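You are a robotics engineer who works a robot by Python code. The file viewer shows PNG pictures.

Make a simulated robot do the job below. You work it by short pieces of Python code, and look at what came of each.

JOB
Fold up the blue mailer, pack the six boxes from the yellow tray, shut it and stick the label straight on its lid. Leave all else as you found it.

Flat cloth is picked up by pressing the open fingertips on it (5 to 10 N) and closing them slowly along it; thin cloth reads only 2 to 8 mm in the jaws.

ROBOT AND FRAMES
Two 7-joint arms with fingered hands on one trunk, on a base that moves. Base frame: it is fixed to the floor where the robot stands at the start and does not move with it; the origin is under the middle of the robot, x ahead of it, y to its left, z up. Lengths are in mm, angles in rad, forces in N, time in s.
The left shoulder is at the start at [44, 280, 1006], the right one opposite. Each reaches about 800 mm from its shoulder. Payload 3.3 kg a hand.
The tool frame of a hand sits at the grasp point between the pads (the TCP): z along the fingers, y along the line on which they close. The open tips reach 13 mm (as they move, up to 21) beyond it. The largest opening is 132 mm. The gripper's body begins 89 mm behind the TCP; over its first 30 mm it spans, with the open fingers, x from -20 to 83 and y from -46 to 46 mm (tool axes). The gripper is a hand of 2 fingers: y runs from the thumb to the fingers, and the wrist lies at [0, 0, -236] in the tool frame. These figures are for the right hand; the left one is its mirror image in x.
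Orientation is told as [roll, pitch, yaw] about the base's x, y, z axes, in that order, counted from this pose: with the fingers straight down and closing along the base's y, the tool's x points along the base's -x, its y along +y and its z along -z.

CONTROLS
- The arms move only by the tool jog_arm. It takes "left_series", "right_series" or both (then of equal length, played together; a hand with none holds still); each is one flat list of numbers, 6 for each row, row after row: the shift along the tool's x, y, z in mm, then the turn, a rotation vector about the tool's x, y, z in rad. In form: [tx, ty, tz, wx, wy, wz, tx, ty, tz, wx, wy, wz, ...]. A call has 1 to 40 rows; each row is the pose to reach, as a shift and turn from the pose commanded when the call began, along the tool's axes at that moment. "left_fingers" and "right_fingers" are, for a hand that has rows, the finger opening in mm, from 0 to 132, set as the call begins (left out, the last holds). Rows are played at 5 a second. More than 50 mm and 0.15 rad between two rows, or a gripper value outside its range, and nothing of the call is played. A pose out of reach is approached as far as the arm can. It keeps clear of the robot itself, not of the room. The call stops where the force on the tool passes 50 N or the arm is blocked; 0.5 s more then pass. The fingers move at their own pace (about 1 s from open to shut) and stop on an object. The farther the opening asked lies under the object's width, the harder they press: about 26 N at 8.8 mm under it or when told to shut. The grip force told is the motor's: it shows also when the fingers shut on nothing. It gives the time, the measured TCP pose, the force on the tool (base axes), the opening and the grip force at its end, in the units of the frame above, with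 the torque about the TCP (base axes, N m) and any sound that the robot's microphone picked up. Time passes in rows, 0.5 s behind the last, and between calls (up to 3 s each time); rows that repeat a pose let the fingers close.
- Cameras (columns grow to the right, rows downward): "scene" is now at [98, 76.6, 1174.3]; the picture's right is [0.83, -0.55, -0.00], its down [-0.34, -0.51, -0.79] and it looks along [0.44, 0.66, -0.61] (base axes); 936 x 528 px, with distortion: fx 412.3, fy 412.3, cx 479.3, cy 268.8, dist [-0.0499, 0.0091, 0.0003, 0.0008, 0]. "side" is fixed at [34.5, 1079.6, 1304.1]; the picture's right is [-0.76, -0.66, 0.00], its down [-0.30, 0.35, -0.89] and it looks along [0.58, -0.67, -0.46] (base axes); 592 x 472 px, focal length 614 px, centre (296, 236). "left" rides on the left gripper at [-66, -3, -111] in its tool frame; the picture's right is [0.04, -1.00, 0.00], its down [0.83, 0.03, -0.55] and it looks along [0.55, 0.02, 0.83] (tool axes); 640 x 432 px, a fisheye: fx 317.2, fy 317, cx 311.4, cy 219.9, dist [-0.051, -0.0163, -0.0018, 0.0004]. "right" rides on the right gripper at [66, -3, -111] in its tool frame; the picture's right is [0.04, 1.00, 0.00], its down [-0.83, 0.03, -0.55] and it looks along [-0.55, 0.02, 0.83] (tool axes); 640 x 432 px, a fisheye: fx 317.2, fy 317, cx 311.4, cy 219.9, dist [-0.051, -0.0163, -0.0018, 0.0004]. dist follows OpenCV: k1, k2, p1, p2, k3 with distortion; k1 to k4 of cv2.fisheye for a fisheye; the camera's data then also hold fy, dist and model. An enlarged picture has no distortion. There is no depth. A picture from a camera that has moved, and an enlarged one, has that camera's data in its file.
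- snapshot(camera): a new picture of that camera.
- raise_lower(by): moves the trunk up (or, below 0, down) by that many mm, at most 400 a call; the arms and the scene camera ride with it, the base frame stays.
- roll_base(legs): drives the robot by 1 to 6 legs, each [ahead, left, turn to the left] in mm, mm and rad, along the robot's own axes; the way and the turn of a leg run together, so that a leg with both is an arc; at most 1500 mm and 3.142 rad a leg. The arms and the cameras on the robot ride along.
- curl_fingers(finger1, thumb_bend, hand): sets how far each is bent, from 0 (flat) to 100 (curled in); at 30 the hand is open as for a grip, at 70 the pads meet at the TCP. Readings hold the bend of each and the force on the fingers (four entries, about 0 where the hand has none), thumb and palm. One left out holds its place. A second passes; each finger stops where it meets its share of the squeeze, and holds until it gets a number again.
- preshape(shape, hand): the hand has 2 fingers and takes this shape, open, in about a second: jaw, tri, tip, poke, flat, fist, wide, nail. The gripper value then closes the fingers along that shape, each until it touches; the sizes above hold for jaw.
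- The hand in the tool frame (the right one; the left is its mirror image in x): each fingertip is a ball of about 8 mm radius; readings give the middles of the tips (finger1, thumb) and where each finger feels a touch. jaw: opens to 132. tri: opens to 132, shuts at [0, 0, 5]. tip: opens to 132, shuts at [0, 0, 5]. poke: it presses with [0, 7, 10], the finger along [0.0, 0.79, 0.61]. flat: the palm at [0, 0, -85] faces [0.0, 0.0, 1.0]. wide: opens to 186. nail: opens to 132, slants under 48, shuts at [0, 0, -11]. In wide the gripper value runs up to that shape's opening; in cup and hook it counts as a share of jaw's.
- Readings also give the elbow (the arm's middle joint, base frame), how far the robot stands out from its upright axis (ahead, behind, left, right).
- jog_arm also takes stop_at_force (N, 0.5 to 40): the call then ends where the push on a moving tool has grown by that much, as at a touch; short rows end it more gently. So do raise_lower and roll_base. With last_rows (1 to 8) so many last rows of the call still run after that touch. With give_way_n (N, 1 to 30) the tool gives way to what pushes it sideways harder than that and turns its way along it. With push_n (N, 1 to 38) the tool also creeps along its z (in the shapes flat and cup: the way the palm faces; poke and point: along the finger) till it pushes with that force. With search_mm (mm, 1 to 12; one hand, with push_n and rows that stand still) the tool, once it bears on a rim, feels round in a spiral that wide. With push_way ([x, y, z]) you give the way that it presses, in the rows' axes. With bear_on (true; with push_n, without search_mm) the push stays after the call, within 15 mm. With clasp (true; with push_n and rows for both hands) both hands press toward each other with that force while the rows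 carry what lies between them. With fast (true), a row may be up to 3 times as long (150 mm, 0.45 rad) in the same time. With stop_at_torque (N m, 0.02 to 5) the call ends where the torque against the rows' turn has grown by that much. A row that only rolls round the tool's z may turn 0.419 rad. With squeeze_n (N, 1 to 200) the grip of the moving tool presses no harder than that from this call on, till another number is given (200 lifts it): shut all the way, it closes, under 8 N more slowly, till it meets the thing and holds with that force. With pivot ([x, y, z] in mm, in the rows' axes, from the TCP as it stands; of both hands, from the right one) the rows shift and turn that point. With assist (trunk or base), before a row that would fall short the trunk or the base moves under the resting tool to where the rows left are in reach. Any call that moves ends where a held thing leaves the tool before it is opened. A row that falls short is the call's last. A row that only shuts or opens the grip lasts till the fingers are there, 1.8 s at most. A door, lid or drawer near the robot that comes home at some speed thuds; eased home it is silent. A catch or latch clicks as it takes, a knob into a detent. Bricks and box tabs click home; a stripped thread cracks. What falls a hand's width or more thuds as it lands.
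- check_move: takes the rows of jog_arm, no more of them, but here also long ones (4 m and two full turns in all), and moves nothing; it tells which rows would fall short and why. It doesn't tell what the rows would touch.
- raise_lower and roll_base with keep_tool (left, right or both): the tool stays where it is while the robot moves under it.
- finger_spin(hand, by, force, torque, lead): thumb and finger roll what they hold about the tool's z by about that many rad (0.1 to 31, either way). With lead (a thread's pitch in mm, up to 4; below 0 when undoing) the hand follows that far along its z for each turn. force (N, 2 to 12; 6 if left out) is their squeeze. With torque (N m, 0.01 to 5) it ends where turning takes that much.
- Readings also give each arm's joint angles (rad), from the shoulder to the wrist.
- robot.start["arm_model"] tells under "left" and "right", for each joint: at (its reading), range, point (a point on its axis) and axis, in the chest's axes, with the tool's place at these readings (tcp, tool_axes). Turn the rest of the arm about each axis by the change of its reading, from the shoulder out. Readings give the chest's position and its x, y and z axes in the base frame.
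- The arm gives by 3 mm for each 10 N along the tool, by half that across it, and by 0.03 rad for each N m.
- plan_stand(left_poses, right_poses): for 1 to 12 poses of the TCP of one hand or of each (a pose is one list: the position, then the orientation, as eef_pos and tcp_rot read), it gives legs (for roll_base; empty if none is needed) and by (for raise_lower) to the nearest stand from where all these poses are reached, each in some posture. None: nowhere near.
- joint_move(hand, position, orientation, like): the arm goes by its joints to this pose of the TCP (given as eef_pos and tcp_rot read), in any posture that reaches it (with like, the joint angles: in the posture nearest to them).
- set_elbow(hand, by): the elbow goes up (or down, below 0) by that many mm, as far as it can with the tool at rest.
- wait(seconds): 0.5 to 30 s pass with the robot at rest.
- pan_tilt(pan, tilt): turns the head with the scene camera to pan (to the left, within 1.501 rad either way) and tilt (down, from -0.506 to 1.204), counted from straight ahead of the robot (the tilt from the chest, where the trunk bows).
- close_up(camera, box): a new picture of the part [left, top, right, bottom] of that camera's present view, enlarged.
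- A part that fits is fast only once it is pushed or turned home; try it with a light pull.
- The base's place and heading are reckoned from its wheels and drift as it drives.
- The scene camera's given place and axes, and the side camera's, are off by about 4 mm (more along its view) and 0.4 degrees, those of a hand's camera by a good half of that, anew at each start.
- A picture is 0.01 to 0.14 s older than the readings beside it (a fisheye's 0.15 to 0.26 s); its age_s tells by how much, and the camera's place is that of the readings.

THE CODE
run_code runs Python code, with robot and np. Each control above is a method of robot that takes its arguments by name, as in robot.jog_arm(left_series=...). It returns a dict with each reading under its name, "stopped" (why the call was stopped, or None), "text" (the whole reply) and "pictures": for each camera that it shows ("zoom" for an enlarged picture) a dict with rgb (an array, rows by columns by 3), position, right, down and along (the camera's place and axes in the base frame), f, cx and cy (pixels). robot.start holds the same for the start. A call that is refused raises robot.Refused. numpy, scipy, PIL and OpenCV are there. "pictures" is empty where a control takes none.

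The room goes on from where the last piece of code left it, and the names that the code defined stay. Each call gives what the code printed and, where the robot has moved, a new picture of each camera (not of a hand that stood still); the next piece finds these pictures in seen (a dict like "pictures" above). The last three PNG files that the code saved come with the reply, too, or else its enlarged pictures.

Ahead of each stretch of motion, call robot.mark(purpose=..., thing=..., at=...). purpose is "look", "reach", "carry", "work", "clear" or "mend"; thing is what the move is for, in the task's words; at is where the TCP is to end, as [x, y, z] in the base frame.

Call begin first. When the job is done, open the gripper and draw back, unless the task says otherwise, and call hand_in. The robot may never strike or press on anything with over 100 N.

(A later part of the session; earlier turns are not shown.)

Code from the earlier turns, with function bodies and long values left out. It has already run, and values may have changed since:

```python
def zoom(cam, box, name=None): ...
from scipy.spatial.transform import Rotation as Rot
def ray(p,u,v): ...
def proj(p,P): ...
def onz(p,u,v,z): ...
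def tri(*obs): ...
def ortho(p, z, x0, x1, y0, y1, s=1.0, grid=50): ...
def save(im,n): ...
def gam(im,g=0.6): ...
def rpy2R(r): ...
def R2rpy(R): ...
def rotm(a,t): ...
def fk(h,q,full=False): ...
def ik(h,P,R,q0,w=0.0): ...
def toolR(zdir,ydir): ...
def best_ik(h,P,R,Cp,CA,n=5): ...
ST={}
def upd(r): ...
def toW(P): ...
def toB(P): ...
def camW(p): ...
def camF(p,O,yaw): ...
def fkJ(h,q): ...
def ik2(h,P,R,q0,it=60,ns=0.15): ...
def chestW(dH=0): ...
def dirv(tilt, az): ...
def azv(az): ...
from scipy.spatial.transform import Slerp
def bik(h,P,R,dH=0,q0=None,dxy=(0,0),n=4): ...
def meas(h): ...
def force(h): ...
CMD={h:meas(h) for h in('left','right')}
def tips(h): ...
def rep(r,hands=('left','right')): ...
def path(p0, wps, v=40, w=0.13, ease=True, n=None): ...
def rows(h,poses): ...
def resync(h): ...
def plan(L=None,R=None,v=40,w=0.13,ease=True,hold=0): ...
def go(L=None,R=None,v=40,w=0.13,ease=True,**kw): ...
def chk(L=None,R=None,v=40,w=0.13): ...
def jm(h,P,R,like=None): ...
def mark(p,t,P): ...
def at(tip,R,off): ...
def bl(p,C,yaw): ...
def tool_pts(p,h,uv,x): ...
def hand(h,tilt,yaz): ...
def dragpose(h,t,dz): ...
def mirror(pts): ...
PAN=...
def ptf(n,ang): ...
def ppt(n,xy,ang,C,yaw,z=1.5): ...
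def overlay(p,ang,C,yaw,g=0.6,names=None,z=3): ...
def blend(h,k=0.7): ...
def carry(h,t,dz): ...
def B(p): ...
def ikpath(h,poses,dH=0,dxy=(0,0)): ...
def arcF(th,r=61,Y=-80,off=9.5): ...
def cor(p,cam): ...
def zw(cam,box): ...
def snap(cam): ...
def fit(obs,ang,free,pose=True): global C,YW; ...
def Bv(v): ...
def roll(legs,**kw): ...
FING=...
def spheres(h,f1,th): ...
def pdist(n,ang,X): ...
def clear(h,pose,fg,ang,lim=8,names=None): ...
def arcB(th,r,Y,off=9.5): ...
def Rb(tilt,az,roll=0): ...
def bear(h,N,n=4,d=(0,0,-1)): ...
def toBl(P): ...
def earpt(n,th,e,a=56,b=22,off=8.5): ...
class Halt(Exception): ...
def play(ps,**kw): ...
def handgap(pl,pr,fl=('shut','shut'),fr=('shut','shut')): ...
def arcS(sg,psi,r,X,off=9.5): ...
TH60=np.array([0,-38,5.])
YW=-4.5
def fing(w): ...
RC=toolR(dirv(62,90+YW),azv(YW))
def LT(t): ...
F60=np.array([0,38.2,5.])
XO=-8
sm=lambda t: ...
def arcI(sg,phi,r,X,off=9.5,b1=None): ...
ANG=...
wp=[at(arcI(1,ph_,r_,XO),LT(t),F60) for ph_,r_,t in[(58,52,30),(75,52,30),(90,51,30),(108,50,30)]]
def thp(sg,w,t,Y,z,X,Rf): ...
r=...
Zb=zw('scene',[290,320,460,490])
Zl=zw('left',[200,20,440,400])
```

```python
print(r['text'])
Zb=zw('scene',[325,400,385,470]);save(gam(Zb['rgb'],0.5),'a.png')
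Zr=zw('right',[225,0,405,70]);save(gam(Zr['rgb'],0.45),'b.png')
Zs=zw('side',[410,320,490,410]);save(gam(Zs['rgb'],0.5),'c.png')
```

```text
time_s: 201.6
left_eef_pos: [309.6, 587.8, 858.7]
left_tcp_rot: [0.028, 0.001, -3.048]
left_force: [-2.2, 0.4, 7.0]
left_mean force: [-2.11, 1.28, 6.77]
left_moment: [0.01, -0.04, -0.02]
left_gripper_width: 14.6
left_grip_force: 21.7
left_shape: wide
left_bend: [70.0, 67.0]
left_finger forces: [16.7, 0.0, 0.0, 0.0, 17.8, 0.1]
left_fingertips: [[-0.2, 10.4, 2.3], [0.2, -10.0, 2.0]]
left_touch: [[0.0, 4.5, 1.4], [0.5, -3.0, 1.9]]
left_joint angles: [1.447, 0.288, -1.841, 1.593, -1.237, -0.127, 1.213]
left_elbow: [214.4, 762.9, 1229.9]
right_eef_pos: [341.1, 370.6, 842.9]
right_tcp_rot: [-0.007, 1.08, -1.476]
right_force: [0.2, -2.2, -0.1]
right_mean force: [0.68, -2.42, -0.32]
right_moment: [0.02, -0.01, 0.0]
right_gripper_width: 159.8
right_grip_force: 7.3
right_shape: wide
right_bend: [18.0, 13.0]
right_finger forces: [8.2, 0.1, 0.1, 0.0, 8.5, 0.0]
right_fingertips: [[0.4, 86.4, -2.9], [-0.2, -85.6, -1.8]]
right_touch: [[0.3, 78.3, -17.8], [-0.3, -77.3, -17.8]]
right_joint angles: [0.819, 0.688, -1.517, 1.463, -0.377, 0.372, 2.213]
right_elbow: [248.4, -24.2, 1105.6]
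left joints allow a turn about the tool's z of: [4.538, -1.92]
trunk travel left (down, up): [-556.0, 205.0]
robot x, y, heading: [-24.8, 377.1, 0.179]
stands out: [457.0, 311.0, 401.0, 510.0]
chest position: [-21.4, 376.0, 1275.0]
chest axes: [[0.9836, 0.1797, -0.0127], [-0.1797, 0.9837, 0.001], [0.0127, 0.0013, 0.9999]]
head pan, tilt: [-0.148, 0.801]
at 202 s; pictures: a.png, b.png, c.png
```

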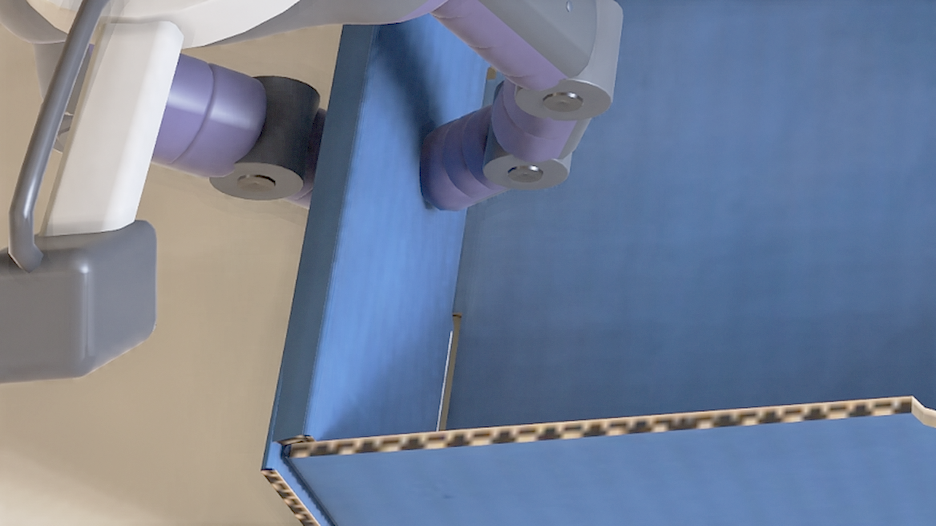

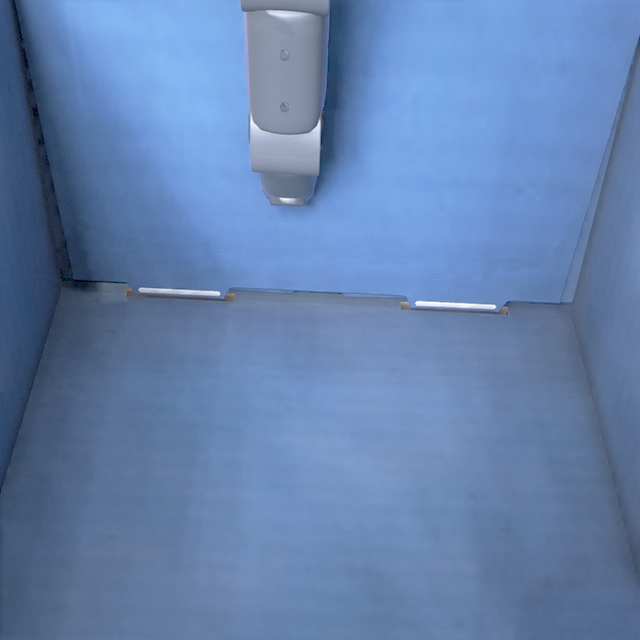

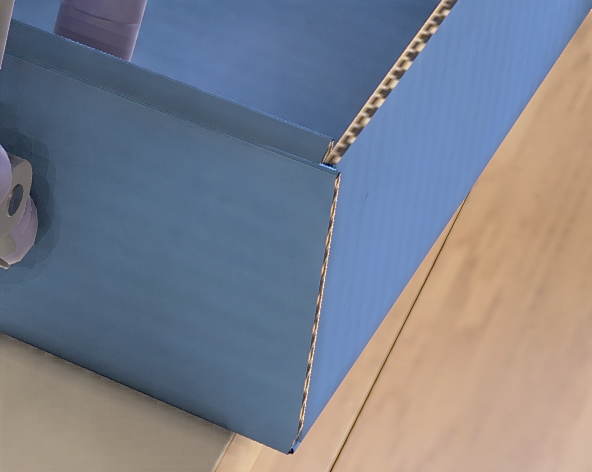

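```python
resync('left');P,R=CMD['left']
mark('work','tabs of the left side wall',P+[0,0,-12])
r=play({'left':[(P+[0.5,0,-2.*k],R) for k in range(1,8)]},lf=0,squeeze_n=30,stop_at_force=25)
Zr=zw('right',[225,0,405,70]);save(gam(Zr['rgb'],0.45),'b.png')
```

```text
t 203.7 stopped: stopped in row 7 (left hand): the force on the tool changed by as much as was asked; the commanded pose now lies on the row's line, as far along as the tool got
  l P [311.8 150.  857.6] dcmd [0.1 0.2 2.2] 0.000 F [0.6 1.1 7.4] M [0.04, 0.01, -0.02] w 15.3 g 26.2 ff [21.5, 0.0, 0.0, 0.0, 22.7, 0.0] tips [[310.7, 139.6, 855.6], [313.0, 159.2, 854.6]] q [1.44, 0.29, -1.84, 1.59, -1.24, -0.13, 1.21]
  r P [303.6 -71.9 842.8] dcmd [ 0.4 -0.3  0. ] 0.004 F [ 0.6 -0.1 -0.3] M [0.04, 0.03, -0.04] w 159.4 g 7.2 ff [8.7, 0.1, 0.0, 0.1, 8.0, 0.1] tips [[389.5, -81.2, 844.2], [219.9, -66.3, 845.1]] q [0.82, 0.69, -1.52, 1.46, -0.38, 0.37, 2.21]
  > left_touch: [[0.3, 5.5, 1.8], [-0.3, -4.8, 2.3]]
  > right_touch: [[-0.3, 77.9, -18.0], [-0.1, -76.5, -17.6]]
  > left joints allow a turn about the tool's z of: [4.538, -1.92]
  > stopped in row 7 (left hand): the force on the tool changed by as much as was asked; the commanded pose now lies on the row's line, as far along as the tool got
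at 204 s; pictures: scene, side, b.png
```

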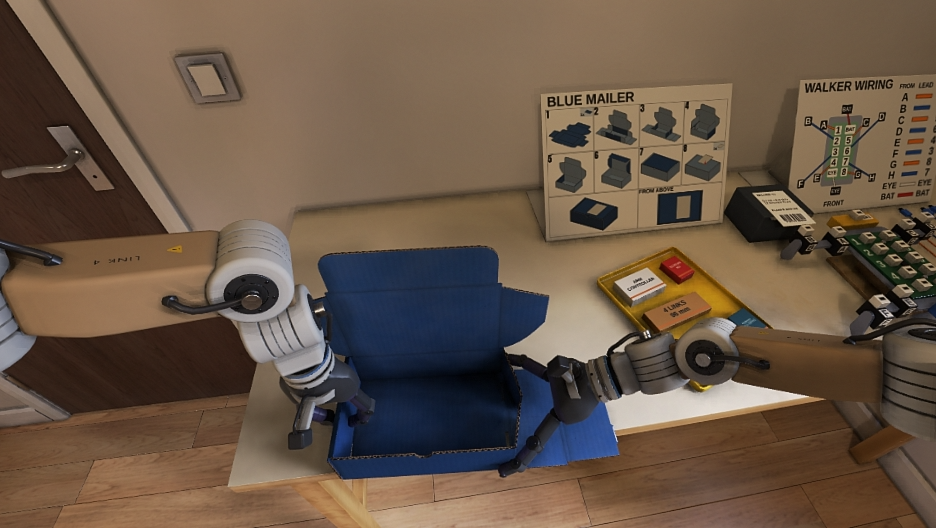

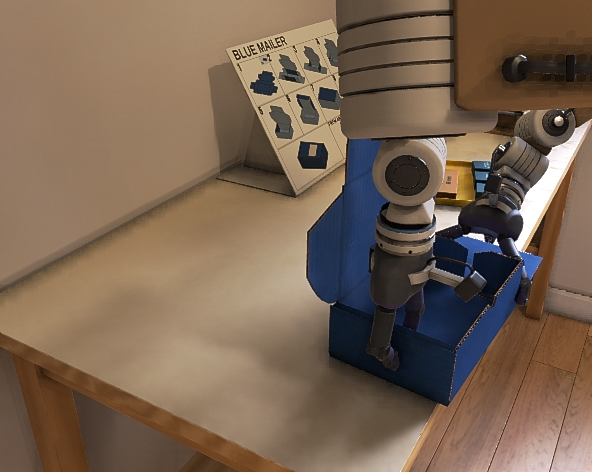

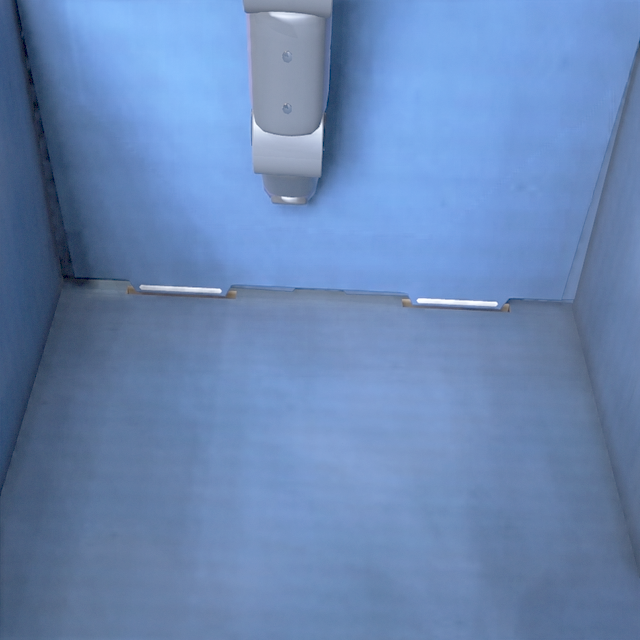

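```python
import inspect
print(PAN)
print(FING)
a=snap('scene');save(gam(a['rgb'],0.8),'a.png')
b=snap('right');save(gam(b['rgb'],0.8),'b.png')
b=snap('left');save(gam(b['rgb'],0.8),'c.png')
```

```text
{'base': (None, None, None, [(-77, -120.3), (77, -120.3), (77, 120.3), (-77, 120.3)]), 'front': ('base', (-77, 0), (0, 1), [(-77, -117.5), (-149.5, -117.5), (-149.5, 117.5), (-77, 117.5)]), 'back': ('base', (77, 0), (0, -1), [(77, -117.5), (149.5, -117.5), (149.5, 117.5), (77, 117.5)]), 'lid': ('back', (149.5, 0), (0, -1), [(149.5, -110), (300, -110), (300, 110), (149.5, 110)]), 'tuck': ('lid', (300, 0), (0, -1), [(300, -105), (350, -105), (362, -100), (367, -88), (367, 88), (362, 100), (350, 105), (300, 105)]), 'fearL': ('front', (0, 117.5), (1, 0), [(-79.5, 117.5), (-79.5, 186), (-83, 189.5), (-132, 189.5), (-144, 165), (-147, 117.5)]), 'bearL': ('back', (0, 117.5), (1, 0), [(79.5, 117.5), (79.5, 186), (83, 189.5), (132, 189.5), (144, 165), (147, 117.5)]), 'outL': ('base', (0, 120.3), (1, 0), [(-78, 120.3), (-78, 194), (78, 194), (78, 120.3)]), 'brL': ('outL', (0, 194), (1, 0), [(-74, 194), (-74, 200.5), (74, 200.5), (74, 194)]), 'inL': ('brL', (0, 200.5), (1, 0), [(-73.5, 200.5), (-70.5, 271.5), (-54, 271.5), (-53, 274.5), (-28, 274.5), (-27, 271.5), (27, 271.5), (28, 274.5), (53, 274.5), (54, 271.5), (70.5, 271.5), (73.5, 200.5)]), 'dustL': ('lid', (0, 110), (1, 0), [(152, 110), (155, 122), (167, 139), (187, 157), (214, 173.5), (271, 173.5), (293, 110)]), 'fearR': ('front', (0, -117.5), (-1, 0), [(-79.5, -117.5), (-79.5, -186), (-83, -189.5), (-132, -189.5), (-144, -165), (-147, -117.5)]), 'bearR': ('back', (0, -117.5), (-1, 0), [(79.5, -117.5), (79.5, -186), (83, -189.5), (132, -189.5), (144, -165), (147, -117.5)]), 'outR': ('base', (0, -120.3), (-1, 0), [(-78, -120.3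), (-78, -194), (78, -194), (78, -120.3)]), 'brR': ('outR', (0, -194), (-1, 0), [(-74, -194), (-74, -200.5), (74, -200.5), (74, -194)]), 'inR': ('brR', (0, -200.5), (-1, 0), [(-73.5, -200.5), (-70.5, -271.5), (-54, -271.5), (-53, -274.5), (-28, -274.5), (-27, -271.5), (27, -271.5), (28, -274.5), (53, -274.5), (54, -271.5), (70.5, -271.5), (73.5, -200.5)]), 'dustR': ('lid', (0, -110), (-1, 0), [(152, -110), (155, -122), (167, -139), (187, -157), (214, -173.5), (271, -173.5), (293, -110)])}
{'open': [(35, -95), (58.4, -50), (68.3, -19), (74.5, 5)], 'wide': [(35, -95), (68.7, -58), (90.4, -35.7), (102.5, -13.4)], 'shut': [(35, -95), (38, -42), (19, -15), (5, 4.4)], 'pokeT': [(35, -95), (29, -44), (17, -12), (-3.5, 4.6)], 'pokeF': [(35, -95), (52, -47), (35, -21), (10.3, -30.2)], 'half': [(35, -95), (53, -47), (49, -17), (33, 5)], '60': [(35, -95), (56.3, -48), (46, -17.5), (38.2, 5)]}
at 204 s; pictures: a.png, b.png, c.png
```

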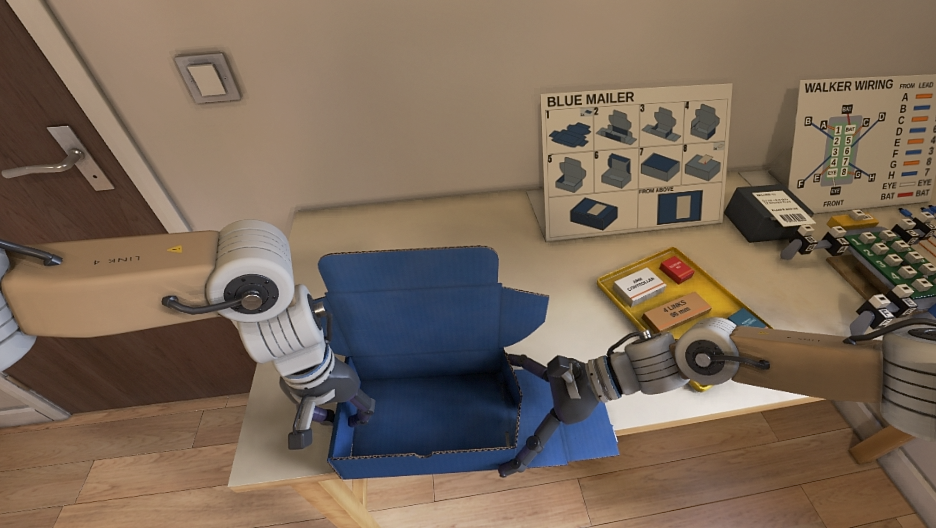

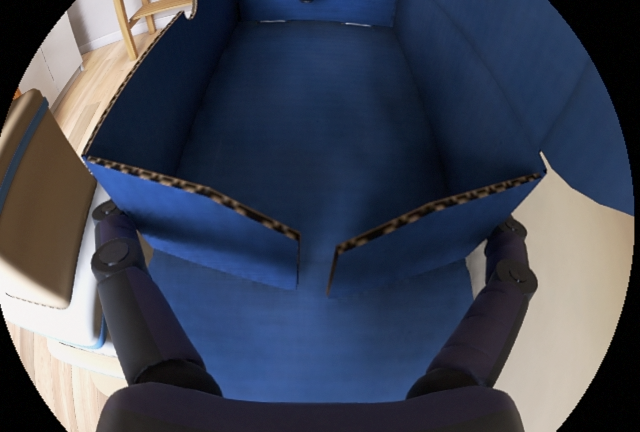

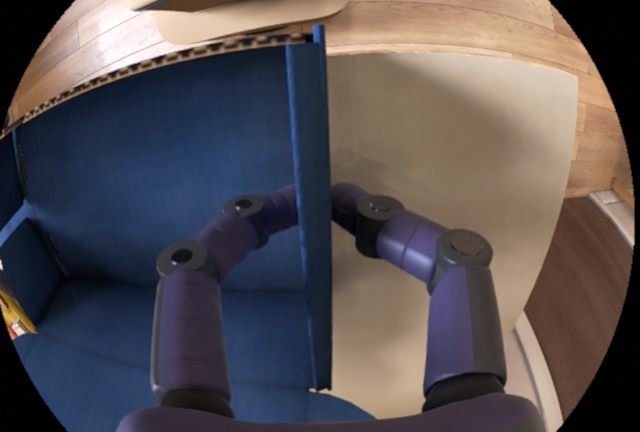

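```python
z=zw('right',[225,0,405,70]);save(gam(z['rgb'],0.6),'a.png')
z2=zw('scene',[290,340,450,490]);save(gam(z2['rgb'],0.6),'b.png')
z3=zw('left',[250,0,370,90]);save(gam(z3['rgb'],0.6),'c.png')
for h in CMD: print(h,CMD[h][0],toBl(meas(h)[0]),[toBl(t).round(1) for t in tips(h)],force(h),np.round(ST[h+'_joint angles'],2))
```

```text
left [311.7 149.8 855.4] [ -6.3 119.9  36.6] [array([ -6.5, 109.5,  34.6]), array([ -5.9, 129.3,  33.6])] [0.6 1.1 7.4] [ 1.4  0.3 -1.8  1.6 -1.2 -0.1  1.2]
right [303.6 -71.9 842.8] [   4.1 -101.8   21.8] [array([  90.5, -103.9,   23.2]), array([ -79.8, -103.2,   24.1])] [ 0.6 -0.1 -0.3] [ 0.8  0.7 -1.5  1.5 -0.4  0.4  2.2]
at 204 s; pictures: a.png, b.png, c.png
```

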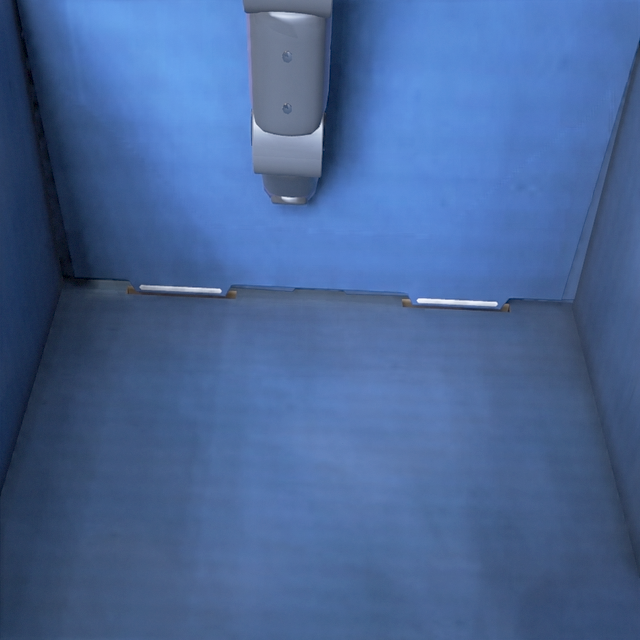

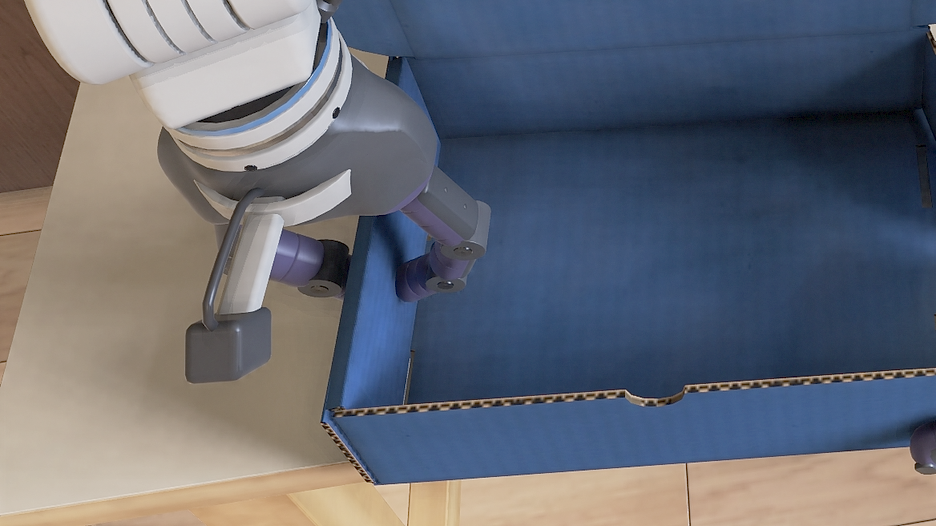

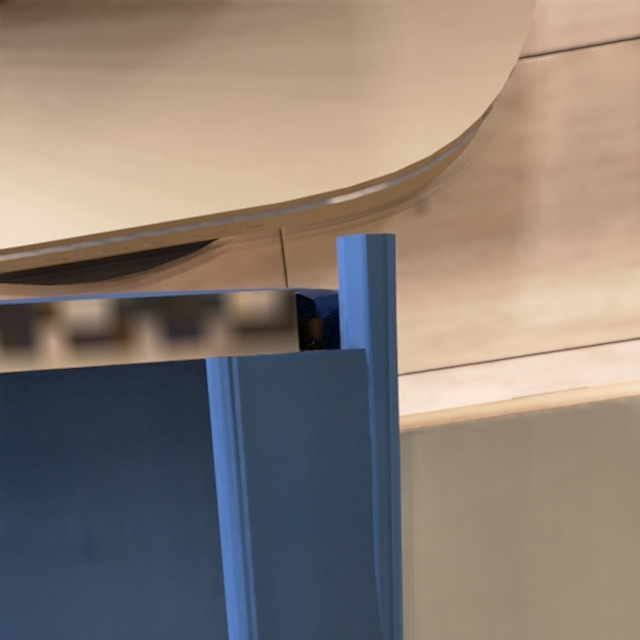

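```python
def RT(t,az=90): return toolR(dirv(t,az+YW),azv(az+YW))
print(RC.round(2))
ANG.update({'outL':90,'brL':65,'inL':115,'fearL':90,'bearL':90})
PL=meas('left')
for X in (35,42):
  for t,az in ((30,70),(35,75),(35,60),(40,70),(45,75)):
    Rr=RT(t,az);p=at(B([X,113,88]),Rr,[0,-5,4.4])
    b=bik('right',*p,q0=ST['right_joint angles'])
    print(X,t,az,handgap(PL,p,(fing(10),fing(10))),clear('right',p,('shut','shut'),ANG,lim=15),np.round(b[1],2),'e%.1f m%.2f'%(b[2],b[3]))
```

```text
[[ 0.   1.   0.1]
 [ 0.5 -0.1  0.9]
 [ 0.9  0.  -0.5]]
35 30 70 (-15, 'pcb', 'f1_0') {'pcb/lid': (11, 'i'), 'th_2/bearL': (11, 'i'), 'f1_2/outL': (8, 'o'), 'th_2/outL': (5, 'i'), 'f1_2/brL': (7, 'o'), 'th_2/brL': (1, 'o'), 'f1_2/inL': (7, 'i'), 'th_2/inL': (1, 'o')} [ 1.4 -0.2 -1.7  1.1 -0.9 -0.2  1.7] e0.0 m0.16
35 35 75 (-13, 'pcb', 'f1_0') {'pcb/lid': (8, 'i'), 'wrist/tuck': (14, 'i'), 'th_2/bearL': (11, 'i'), 'f1_2/outL': (9, 'o'), 'th_2/outL': (5, 'i'), 'f1_2/brL': (8, 'o'), 'th_2/brL': (1, 'o'), 'f1_2/inL': (8, 'i'), 'th_2/inL': (1, 'o')} [ 1.3 -0.1 -1.7  1.2 -0.8 -0.2  1.6] e0.0 m0.25
35 35 60 (-14, 'flange', 'body') {'th_2/bearL': (11, 'i'), 'f1_2/outL': (9, 'i'), 'th_2/outL': (5, 'i'), 'f1_2/brL': (7, 'o'), 'th_2/brL': (1, 'o'), 'f1_2/inL': (7, 'i'), 'th_2/inL': (1, 'o')} [ 1.3 -0.2 -1.6  1.2 -0.9 -0.5  1.8] e0.0 m0.22
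35 40 70 (-10, 'pcb', 'f1_0') {'th_2/bearL': (11, 'i'), 'f1_2/outL': (10, 'i'), 'th_2/outL': (5, 'i'), 'f1_2/brL': (8, 'o'), 'th_2/brL': (1, 'o'), 'f1_2/inL': (8, 'i'), 'th_2/inL': (1, 'o')} [ 1.3 -0.1 -1.6  1.3 -0.7 -0.4  1.6] e0.0 m0.33
35 45 75 (-8, 'pcb', 'f1_0') {'pcb/lid': (13, 'i'), 'th_2/bearL': (11, 'i'), 'f1_2/outL': (10, 'i'), 'th_2/outL': (5, 'i'), 'f1_2/brL': (9, 'o'), 'th_2/brL': (1, 'o'), 'f1_2/inL': (9, 'i'), 'th_2/inL': (1, 'o')} [ 1.2  0.  -1.7  1.4 -0.6 -0.3  1.4] e0.0 m0.41
42 30 70 (-9, 'flange', 'body') {'flange/lid': (11, 'i'), 'pcb/lid': (4, 'i'), 'flange/tuck': (11, 'i'), 'wrist/tuck': (11, 'i'), 'pcb/tuck': (13, 'i'), 'f1_2/bearL': (15, 'o'), 'th_2/bearL': (10, 'i'), 'f1_2/outL': (8, 'o'), 'th_2/outL': (5, 'i'), 'f1_2/brL': (7, 'o'), 'th_2/brL': (1, 'o'), 'f1_2/inL': (7, 'i'), 'th_2/inL': (1, 'o'), 'f1_0/dustL': (15, 'i')} [ 1.4 -0.2 -1.7  1.1 -0.9 -0.2  1.6] e0.0 m0.15
42 35 75 (-8, 'pcb', 'f1_0') {'flange/lid': (8, 'i'), 'pcb/lid': (1, 'i'), 'flange/tuck': (9, 'i'), 'wrist/tuck': (7, 'i'), 'th_2/bearL': (10, 'i'), 'f1_2/outL': (9, 'o'), 'th_2/outL': (5, 'i'), 'f1_2/brL': (8, 'o'), 'th_2/brL': (1, 'o'), 'f1_2/inL': (8, 'i'), 'th_2/inL': (1, 'o')} [ 1.4 -0.2 -1.7  1.1 -0.8 -0.2  1.5] e0.0 m0.25
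42 35 60 (-10, 'flange', 'body') {'th_2/bearL': (10, 'i'), 'f1_2/outL': (9, 'i'), 'th_2/outL': (5, 'i'), 'f1_2/brL': (7, 'o'), 'th_2/brL': (1, 'o'), 'f1_2/inL': (7, 'i'), 'th_2/inL': (1, 'o')} [ 1.3 -0.2 -1.6  1.2 -0.8 -0.5  1.8] e0.0 m0.22
42 40 70 (-5, 'pcb', 'f1_0') {'pcb/lid': (11, 'i'), 'th_2/bearL': (10, 'i'), 'f1_2/outL': (10, 'i'), 'th_2/outL': (5, 'i'), 'f1_2/brL': (8, 'o'), 'th_2/brL': (1, 'o'), 'f1_2/inL': (8, 'i'), 'th_2/inL': (1, 'o')} [ 1.3 -0.1 -1.6  1.3 -0.7 -0.3  1.5] e0.0 m0.33
42 45 75 (-4, 'pcb', 'f1_0') {'flange/lid': (14, 'i'), 'pcb/lid': (6, 'i'), 'th_2/bearL': (10, 'i'), 'f1_2/outL': (10, 'i'), 'th_2/outL': (5, 'i'), 'f1_2/brL': (9, 'o'), 'th_2/brL': (1, 'o'), 'f1_2/inL': (9, 'i'), 'th_2/inL': (1, 'o')} [ 1.2 -0.  -1.7  1.3 -0.6 -0.3  1.4] e0.0 m0.40
at 204 s; pictures: none, as the robot has not moved
```

```python
for X in (42,48):
  for t,az in ((50,75),(55,75),(55,80),(60,75),(60,80),(65,78),(70,80)):
    Rr=RT(t,az);p=at(B([X,113,88]),Rr,[0,-7,0])
    b=bik('right',*p,q0=ST['right_joint angles'])
    print(X,t,az,handgap(PL,p,(fing(10),fing(10))),{k:v for k,v in clear('right',p,('shut','shut'),ANG,lim=15).items() if k[-3:] not in('utL','arL') and k[:4]!='f1_2'},np.round(b[1],2),'e%.1f m%.2f'%(b[2],b[3]))
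p=zw('side',[150,100,450,340]);save(gam(p['rgb'],0.8),'a.png')
```

```text
42 50 75 (-3, 'pcb', 'f1_0') {'pcb/lid': (7, 'i'), 'th_1/brL': (12, 'o'), 'th_2/brL': (0, 'o'), 'th_1/inL': (12, 'o'), 'th_2/inL': (0, 'i')} [ 1.2  0.  -1.6  1.3 -0.5 -0.3  1.3] e0.0 m0.44
42 55 75 (0, 'pcb', 'f1_0') {'pcb/lid': (9, 'i'), 'th_1/brL': (11, 'i'), 'th_2/brL': (0, 'o'), 'th_1/inL': (11, 'o'), 'th_2/inL': (0, 'o')} [ 1.1  0.1 -1.6  1.4 -0.3 -0.3  1.2] e0.0 m0.49
42 55 80 (0, 'pcb', 'f1_0') {'flange/lid': (8, 'i'), 'wrist/lid': (7, 'i'), 'pcb/lid': (0, 'i'), 'wrist/tuck': (7, 'i'), 'th_1/brL': (11, 'i'), 'th_2/brL': (0, 'o'), 'th_1/inL': (11, 'o'), 'th_2/inL': (0, 'o')} [ 1.1  0.1 -1.7  1.3 -0.4 -0.1  1.2] e0.0 m0.48
42 60 75 (3, 'pcb', 'f1_0') {'pcb/lid': (11, 'i'), 'th_1/brL': (10, 'i'), 'th_2/brL': (0, 'o'), 'th_1/inL': (10, 'o'), 'th_2/inL': (0, 'o')} [ 1.   0.1 -1.6  1.4 -0.2 -0.2  1.1] e0.0 m0.53
42 60 80 (4, 'pcb', 'f1_0') {'flange/lid': (9, 'i'), 'wrist/lid': (9, 'i'), 'pcb/lid': (1, 'i'), 'wrist/tuck': (13, 'i'), 'th_1/brL': (10, 'i'), 'th_2/brL': (0, 'o'), 'th_1/inL': (10, 'o'), 'th_2/inL': (0, 'o')} [ 1.1  0.1 -1.7  1.3 -0.3 -0.1  1.1] e0.0 m0.52
42 65 78 (8, 'pcb', 'f1_0') {'pcb/lid': (6, 'i'), 'th_1/brL': (10, 'i'), 'th_2/brL': (0, 'o'), 'th_1/inL': (10, 'o'), 'th_2/inL': (0, 'o')} [ 1.   0.1 -1.6  1.3 -0.1 -0.1  1. ] e0.0 m0.55
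42 70 80 (13, 'body', 'f1_0') {'flange/lid': (12, 'i'), 'wrist/lid': (13, 'i'), 'pcb/lid': (3, 'i'), 'th_1/brL': (9, 'i'), 'th_2/brL': (0, 'o'), 'th_1/inL': (9, 'o'), 'th_2/inL': (0, 'o')} [ 0.9  0.1 -1.6  1.3 -0.1  0.1  1. ] e0.0 m0.55
48 50 75 (1, 'pcb', 'f1_0') {'f1_0/lid': (14, 'i'), 'flange/lid': (9, 'i'), 'wrist/lid': (13, 'i'), 'pcb/lid': (1, 'i'), 'wrist/tuck': (12, 'i'), 'th_1/brL': (12, 'o'), 'th_2/brL': (0, 'o'), 'th_1/inL': (12, 'o'), 'th_2/inL': (0, 'i'), 'f1_0/dustL': (14, 'i'), 'f1_1/dustL': (14, 'i')} [ 1.2  0.  -1.7  1.3 -0.5 -0.3  1.3] e0.0 m0.44
48 55 75 (3, 'pcb', 'f1_0') {'flange/lid': (12, 'i'), 'pcb/lid': (3, 'i'), 'th_1/brL': (11, 'i'), 'th_2/brL': (0, 'o'), 'th_1/inL': (11, 'o'), 'th_2/inL': (0, 'o')} [ 1.1  0.1 -1.6  1.3 -0.3 -0.2  1.2] e0.0 m0.49
48 55 80 (4, 'pcb', 'f1_0') {'body/lid': (15, 'i'), 'flange/lid': (2, 'i'), 'wrist/lid': (1, 'i'), 'pcb/lid': (-6, 'i'), 'flange/tuck': (12, 'i'), 'wrist/tuck': (1, 'i'), 'th_1/brL': (11, 'i'), 'th_2/brL': (0, 'o'), 'th_1/inL': (11, 'o'), 'th_2/inL': (0, 'o'), 'wrist/dustR': (15, 'i')} [ 1.1  0.1 -1.7  1.3 -0.4 -0.1  1.2] e0.0 m0.48
48 60 75 (6, 'pcb', 'f1_0') {'flange/lid': (14, 'i'), 'pcb/lid': (5, 'i'), 'th_1/brL': (10, 'i'), 'th_2/brL': (0, 'o'), 'th_1/inL': (10, 'o'), 'th_2/inL': (0, 'o')} [ 1.   0.1 -1.6  1.4 -0.2 -0.2  1.1] e0.0 m0.52
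48 60 80 (7, 'pcb', 'f1_0') {'flange/lid': (3, 'i'), 'wrist/lid': (3, 'i'), 'pcb/lid': (-5, 'i'), 'wrist/tuck': (7, 'i'), 'th_1/brL': (10, 'i'), 'th_2/brL': (0, 'o'), 'th_1/inL': (10, 'o'), 'th_2/inL': (0, 'o'), 'wrist/dustR': (10, 'i')} [ 1.1  0.1 -1.7  1.3 -0.3 -0.1  1.1] e0.0 m0.51
48 65 78 (11, 'pcb', 'f1_0') {'flange/lid': (9, 'i'), 'wrist/lid': (12, 'i'), 'pcb/lid': (0, 'i'), 'th_1/brL': (10, 'i'), 'th_2/brL': (0, 'o'), 'th_1/inL': (10, 'o'), 'th_2/inL': (0, 'o')} [ 1.   0.1 -1.6  1.3 -0.1 -0.1  1. ] e0.0 m0.54
48 70 80 (15, 'pcb', 'f1_0') {'flange/lid': (6, 'i'), 'wrist/lid': (7, 'i'), 'pcb/lid': (-3, 'i'), 'th_1/brL': (9, 'i'), 'th_2/brL': (0, 'o'), 'th_1/inL': (9, 'o'), 'th_2/inL': (0, 'o'), 'wrist/dustR': (11, 'i')} [ 1.   0.1 -1.6  1.2 -0.1  0.1  1. ] e0.0 m0.55
at 204 s; pictures: a.png
```

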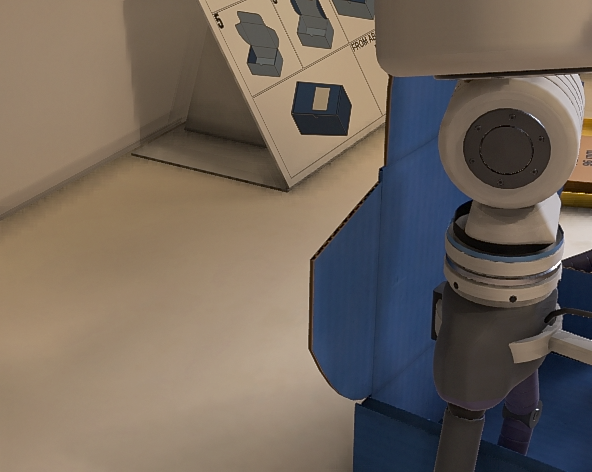

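```python
def sl(Ra,Rb,k): return Slerp([0,1],Rot.from_matrix([Ra,Rb]))(k).as_matrix()
def chk(h,ps,w0,w1,rate=90,lim=8,other=None,ofg=None,ang=None,names=None,ik=True):
    q=ST[h+'_joint angles']
    for i,p in enumerate(ps):
        t=max(0,(i+1)*0.2); w=max(w1,w0-rate*t) if w1<w0 else min(w1,w0+rate*1.5*t)
        fg=(fing(w),fing(w));cl=clear(h,p,fg,ang or ANG,lim=lim,names=names);g=''
        if other is not None:
            o=other[min(i,len(other)-1)] if isinstance(other,list) else other
            g=handgap(o,p,ofg,fg) if h=='right' else handgap(p,o,fg,ofg)
            if g[0]>25:g=''
        s_=''
        if ik:
            b=bik(h,*p,q0=q);q=b[1];s_='e%.0f m%.2f'%(b[2],b[3])
        print(i,toBl(p[0]).round(),'w%d'%w,cl,g,s_)
    print(np.round(q,2))
Rp=RT(70,73)
pa=path(CMD['right'],[(B([4,-104,23]),RC,2),(B([0,-160,42]),RC)],30)
chk('right',pa,159,180)
wp=[(B([-25,-180,80]),sl(RC,Rp,0.2)),(B([-25,-140,130]),sl(RC,Rp,0.6)),(B([5,-10,125]),Rp),at(B([38,88,100]),Rp,[0,-7,0]),(*at(B([44,113,95]),Rp,[0,-7,0]),15)]
pb=path(pa[-1],wp,42)
chk('right',pb,180,0,other=PL,ofg=(fing(10),fing(10)),lim=12)
```

```text
0 [   4. -102.   22.] w180 {'th_1/front': (6, 'o'), 'th_2/front': (5, 'o'), 'th_1/fearR': (6, 'o'), 'th_2/fearR': (5, 'o')}  e0 m0.82
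1 [   4. -103.   23.] w180 {'th_1/front': (7, 'o'), 'th_2/front': (6, 'o'), 'th_1/fearR': (7, 'o'), 'th_2/fearR': (6, 'o')}  e0 m0.85
2 [   4. -107.   24.] w180 {}  e0 m0.87
3 [   3. -123.   30.] w180 {}  e0 m0.87
4 [   1. -147.   38.] w180 {}  e0 m0.88
5 [   0. -160.   42.] w180 {}  e0 m0.88
[ 0.7  0.8 -1.3  1.5 -0.6  0.4  2.1]
0 [  -5. -165.   48.] w162 {}  e0 m0.85
1 [ -16. -174.   62.] w144 {}  e0 m0.79
2 [ -25. -180.   77.] w126 {}  e0 m0.68
3 [ -25. -178.   91.] w108 {}  e0 m0.61
4 [ -25. -173.  105.] w90 {}  e0 m0.54
5 [ -25. -163.  118.] w71 {}  e0 m0.48
6 [ -25. -152.  127.] w53 {}  e0 m0.44
7 [ -25. -139.  130.] w36 {}  e0 m0.42
8 [ -23. -121.  130.] w18 {}  e0 m0.42
9 [-17. -95. 129.] w0 {}  e0 m0.45
10 [-10. -65. 128.] w0 {}  e0 m0.50
11 [ -1. -32. 126.] w0 {}  e0 m0.57
12 [  9.   2. 124.] w0 {}  e0 m0.66
13 [ 23.  44. 116.] w0 {}  e0 m0.82
14 [ 36.  82. 108.] w0 {} (16, 'body', 'f1_1') e0 m0.68
15 [ 42. 103. 104.] w0 {} (13, 'body', 'f1_0') e0 m0.61
16 [ 44. 113. 102.] w0 {'th_2/outL': (12, 'i'), 'th_2/brL': (8, 'o'), 'th_2/inL': (8, 'o')} (11, 'flange', 'f1_0') e0 m0.57
17 [ 45. 115. 102.] w0 {'th_2/outL': (11, 'i'), 'th_1/brL': (11, 'o'), 'th_2/brL': (7, 'o'), 'th_1/inL': (11, 'o'), 'th_2/inL': (7, 'o')} (10, 'pcb', 'f1_0') e0 m0.56
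[ 0.8  0.2 -1.4  1.4 -0.1 -0.1  0.8]
at 204 s; pictures: none, as the robot has not moved
```

```python
pa=path(CMD['right'],[(B([4,-106,24]),RC,3),(B([0,-160,42]),RC)],35,ease=False)
mark('reach','top of the left side wall of the mailer',pb[-1][0])
play({'right':pa},rf=180,quiet=True)
pb=path(CMD['right'],wp,42)
r=play({'right':pb},rf=0,squeeze_n=200)
z2=zw('scene',[290,330,550,490]);save(gam(z2['rgb'],0.6),'a.png')
```

```text
t 209.8 stopped: None
  l P [311.7 150.  857.5] dcmd [0.1 0.3 1.9] 0.002 F [-0.3  0.2  7.1] M [0.0, -0.04, -0.04] w 15.2 g 26.2 ff [22.4, 0.1, 0.1, 0.1, 22.8, 0.0] tips [[310.2, 138.5, 855.9], [312.9, 159.2, 854.5]] q [1.44, 0.29, -1.84, 1.59, -1.24, -0.13, 1.21]
  r P [359.4 140.6 923.2] dcmd [-2.8 -0.5  0.6] 0.005 F [-0.2 -2.1 -0.8] M [-0.09, 0.02, 0.05] w 50.7 g 0.2 ff [0.0, 0.1, 0.0, 0.1, 1.8, 0.0] tips [[364.6, 153.5, 947.7], [356.0, 132.2, 884.1]] q [0.86, 0.19, -1.55, 1.41, -0.05, -0.15, 0.91]
  > left_touch: [[0.3, 6.9, 1.1], [0.2, -2.8, 2.6]]
  > right_touch: [-, [4.6, -43.6, 13.1]]
  > right joints allow a turn about the tool's z of: [2.793, -4.538]
at 210 s; pictures: scene, right, side, a.png
```

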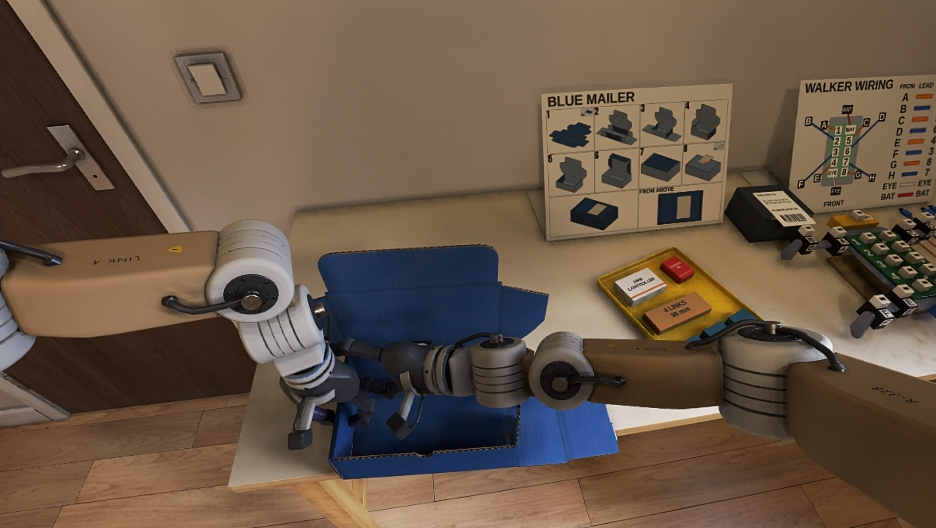

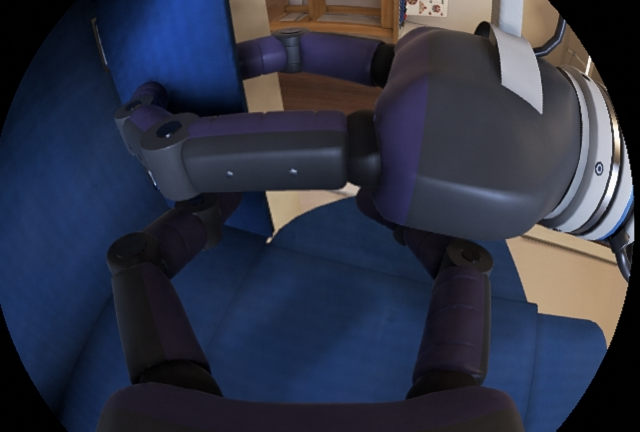

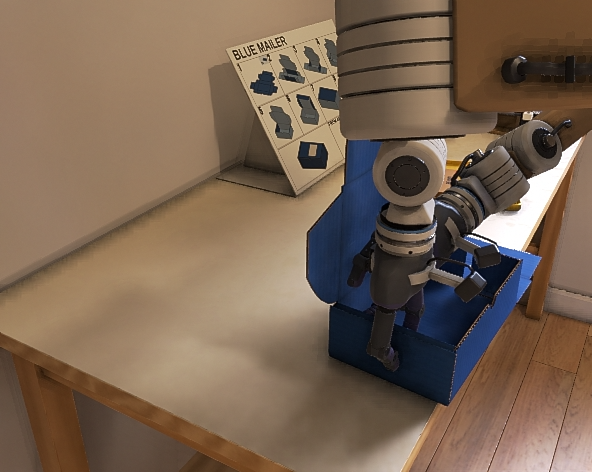

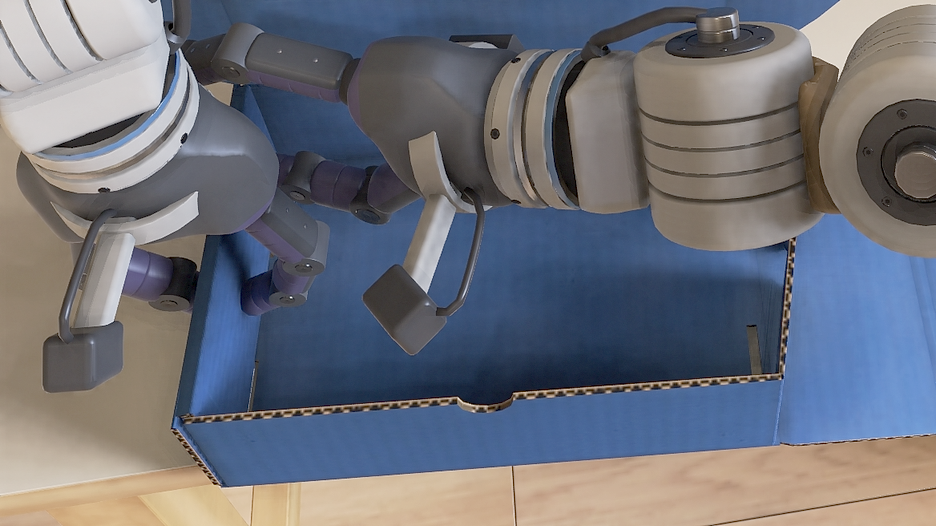

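```python
r=robot.snapshot(camera='right');print([k for k in r if k!='pictures'])
p=cor(camW(r['pictures']['right']),'right');save(gam(p['rgb'],0.6),'a.png')
r=upd(robot.wait(seconds=0.5));rep(r);print([toBl(t).round(1) for t in tips('right')],ST['right_fingertips'])
```

```text
['stopped', 'text', 'taken']
t 212.7 stopped: None
  l P [312.4 149.5 857.5] dcmd [ 0.7 -0.4  2.1] 0.003 F [1.1 0.8 6.7] M [0.05, -0.03, 0.03] w 14.5 g 26.3 ff [22.7, 0.0, 0.0, 0.1, 23.4, 0.0] tips [[312.1, 139.3, 856.4], [313.6, 158.8, 854.5]] q [1.44, 0.29, -1.84, 1.59, -1.24, -0.13, 1.21]
  r P [360.2 142.1 924.4] dcmd [-2.   1.   1.8] 0.009 F [1.3 0.6 0.6] M [-0.01, -0.03, -0.02] w 0.1 g 0.0 ff [0.0, 0.1, 0.0, 0.0, 0.0, 0.0] tips [[362.8, 147.8, 926.6], [360.5, 143.6, 912.4]] q [0.86, 0.19, -1.55, 1.4, -0.05, -0.15, 0.91]
  > left_touch: [[0.5, 5.0, 0.6], [0.1, -4.2, 3.4]]
[array([ 44.8, 122.1, 105.6]), array([ 42.8, 117.7,  91.4])] [[-0.3, 4.2, 5.2], [0.3, -10.8, 5.5]]
at 213 s; pictures: scene, right, side, a.png
```

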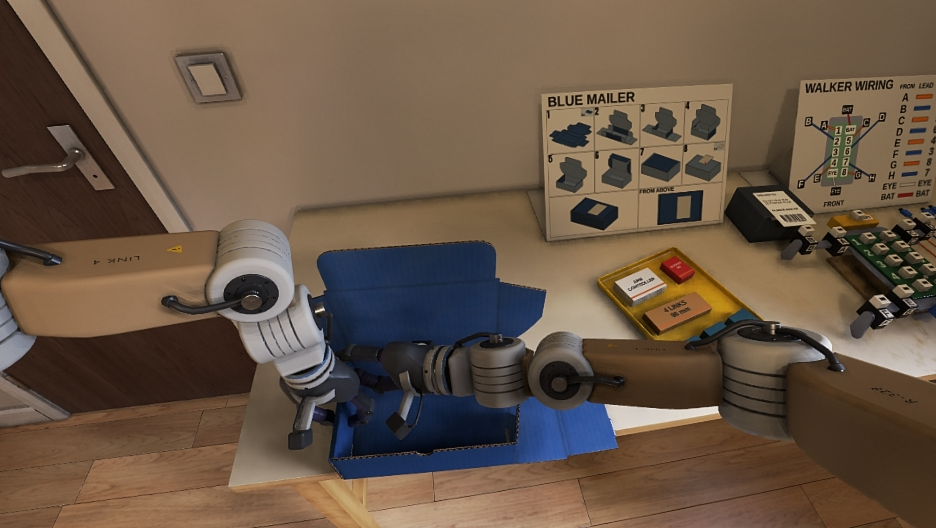

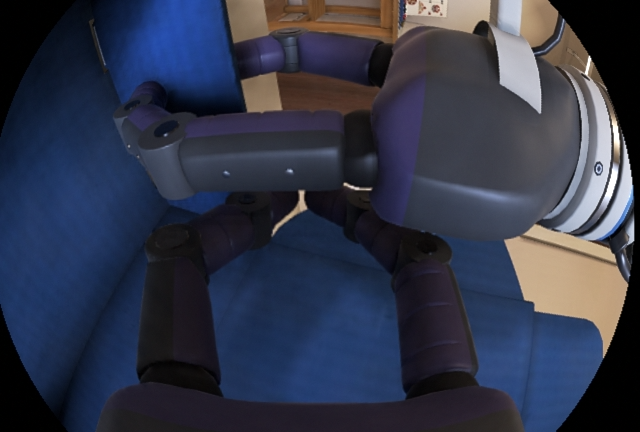

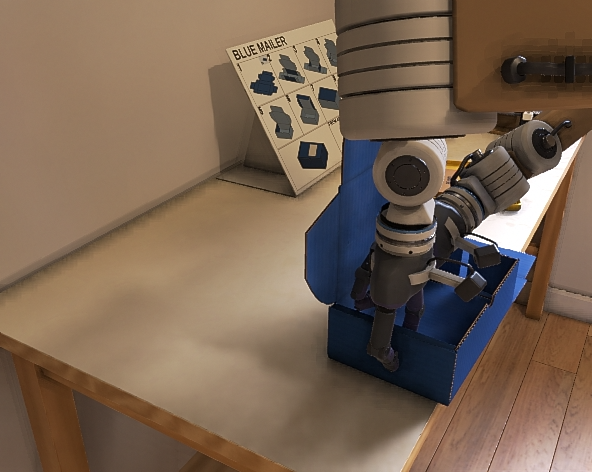

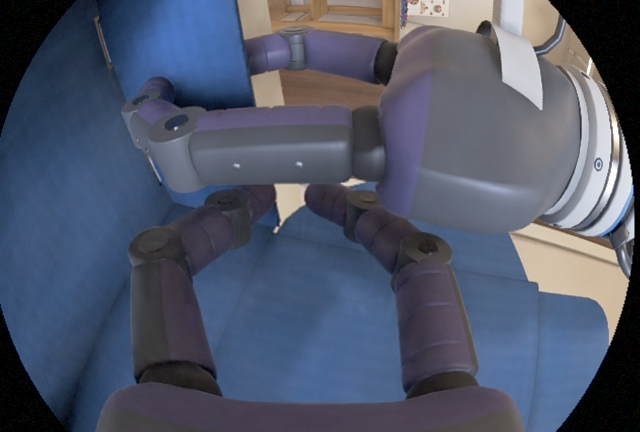

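```python
resync('right');P,R=CMD['right'];P=P+Bv([0,1,0])
mark('work','left inner wall of the mailer: press the tabs home',P+[0,0,-18])
ps={'right':[(P+[0,0,-2.2*(i+1)],R) for i in range(10)],'left':[CMD['left']]*10}
r=play(ps,lf=11.5,stop_at_force=28)
print([toBl(t).round(1) for t in tips('right')],[toBl(t).round(1) for t in tips('left')])
z=zw('right',[60,0,240,200]);save(gam(z['rgb'],0.5),'a.png')
z2=zw('scene',[290,330,550,490]);save(gam(z2['rgb'],0.6),'b.png')
```

```text
t 216.4 stopped: None
  l P [311.7 149.8 859.2] dcmd [ 0.  -0.1  3.8] 0.002 F [-0.2  1.4  3. ] M [-0.01, -0.01, -0.05] w 12.4 g 2.7 ff [2.0, 0.0, 0.0, 0.0, 2.5, 0.0] tips [[311.1, 137.8, 855.6], [313.3, 160.7, 855.1]] q [1.45, 0.29, -1.84, 1.58, -1.24, -0.12, 1.2]
  r P [359.  141.  907.4] dcmd [-1.1 -1.9  5.1] 0.013 F [-2.4 -2.  12.1] M [0.0, 0.01, -0.05] w 0.1 g 26.5 ff [0.0, 0.0, 0.1, 0.0, 0.0, 0.0] tips [[361.6, 149.1, 912.0], [360.1, 142.7, 904.9]] q [0.83, 0.17, -1.56, 1.33, -0.02, -0.09, 0.88]
  > left_touch: [[-0.1, 5.0, 3.3], [-0.7, -4.2, 3.5]]
  > left joints allow a turn about the tool's z of: [4.538, -1.92]
  > right joints allow a turn about the tool's z of: [2.967, -4.538]
[array([ 43.4, 123.3,  91. ]), array([ 42.5, 116.7,  83.9])] [array([ -5.9, 107.7,  34.6]), array([ -5.7, 130.7,  34.1])]
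at 217 s; pictures: scene, right, left, side, a.png, b.png
```

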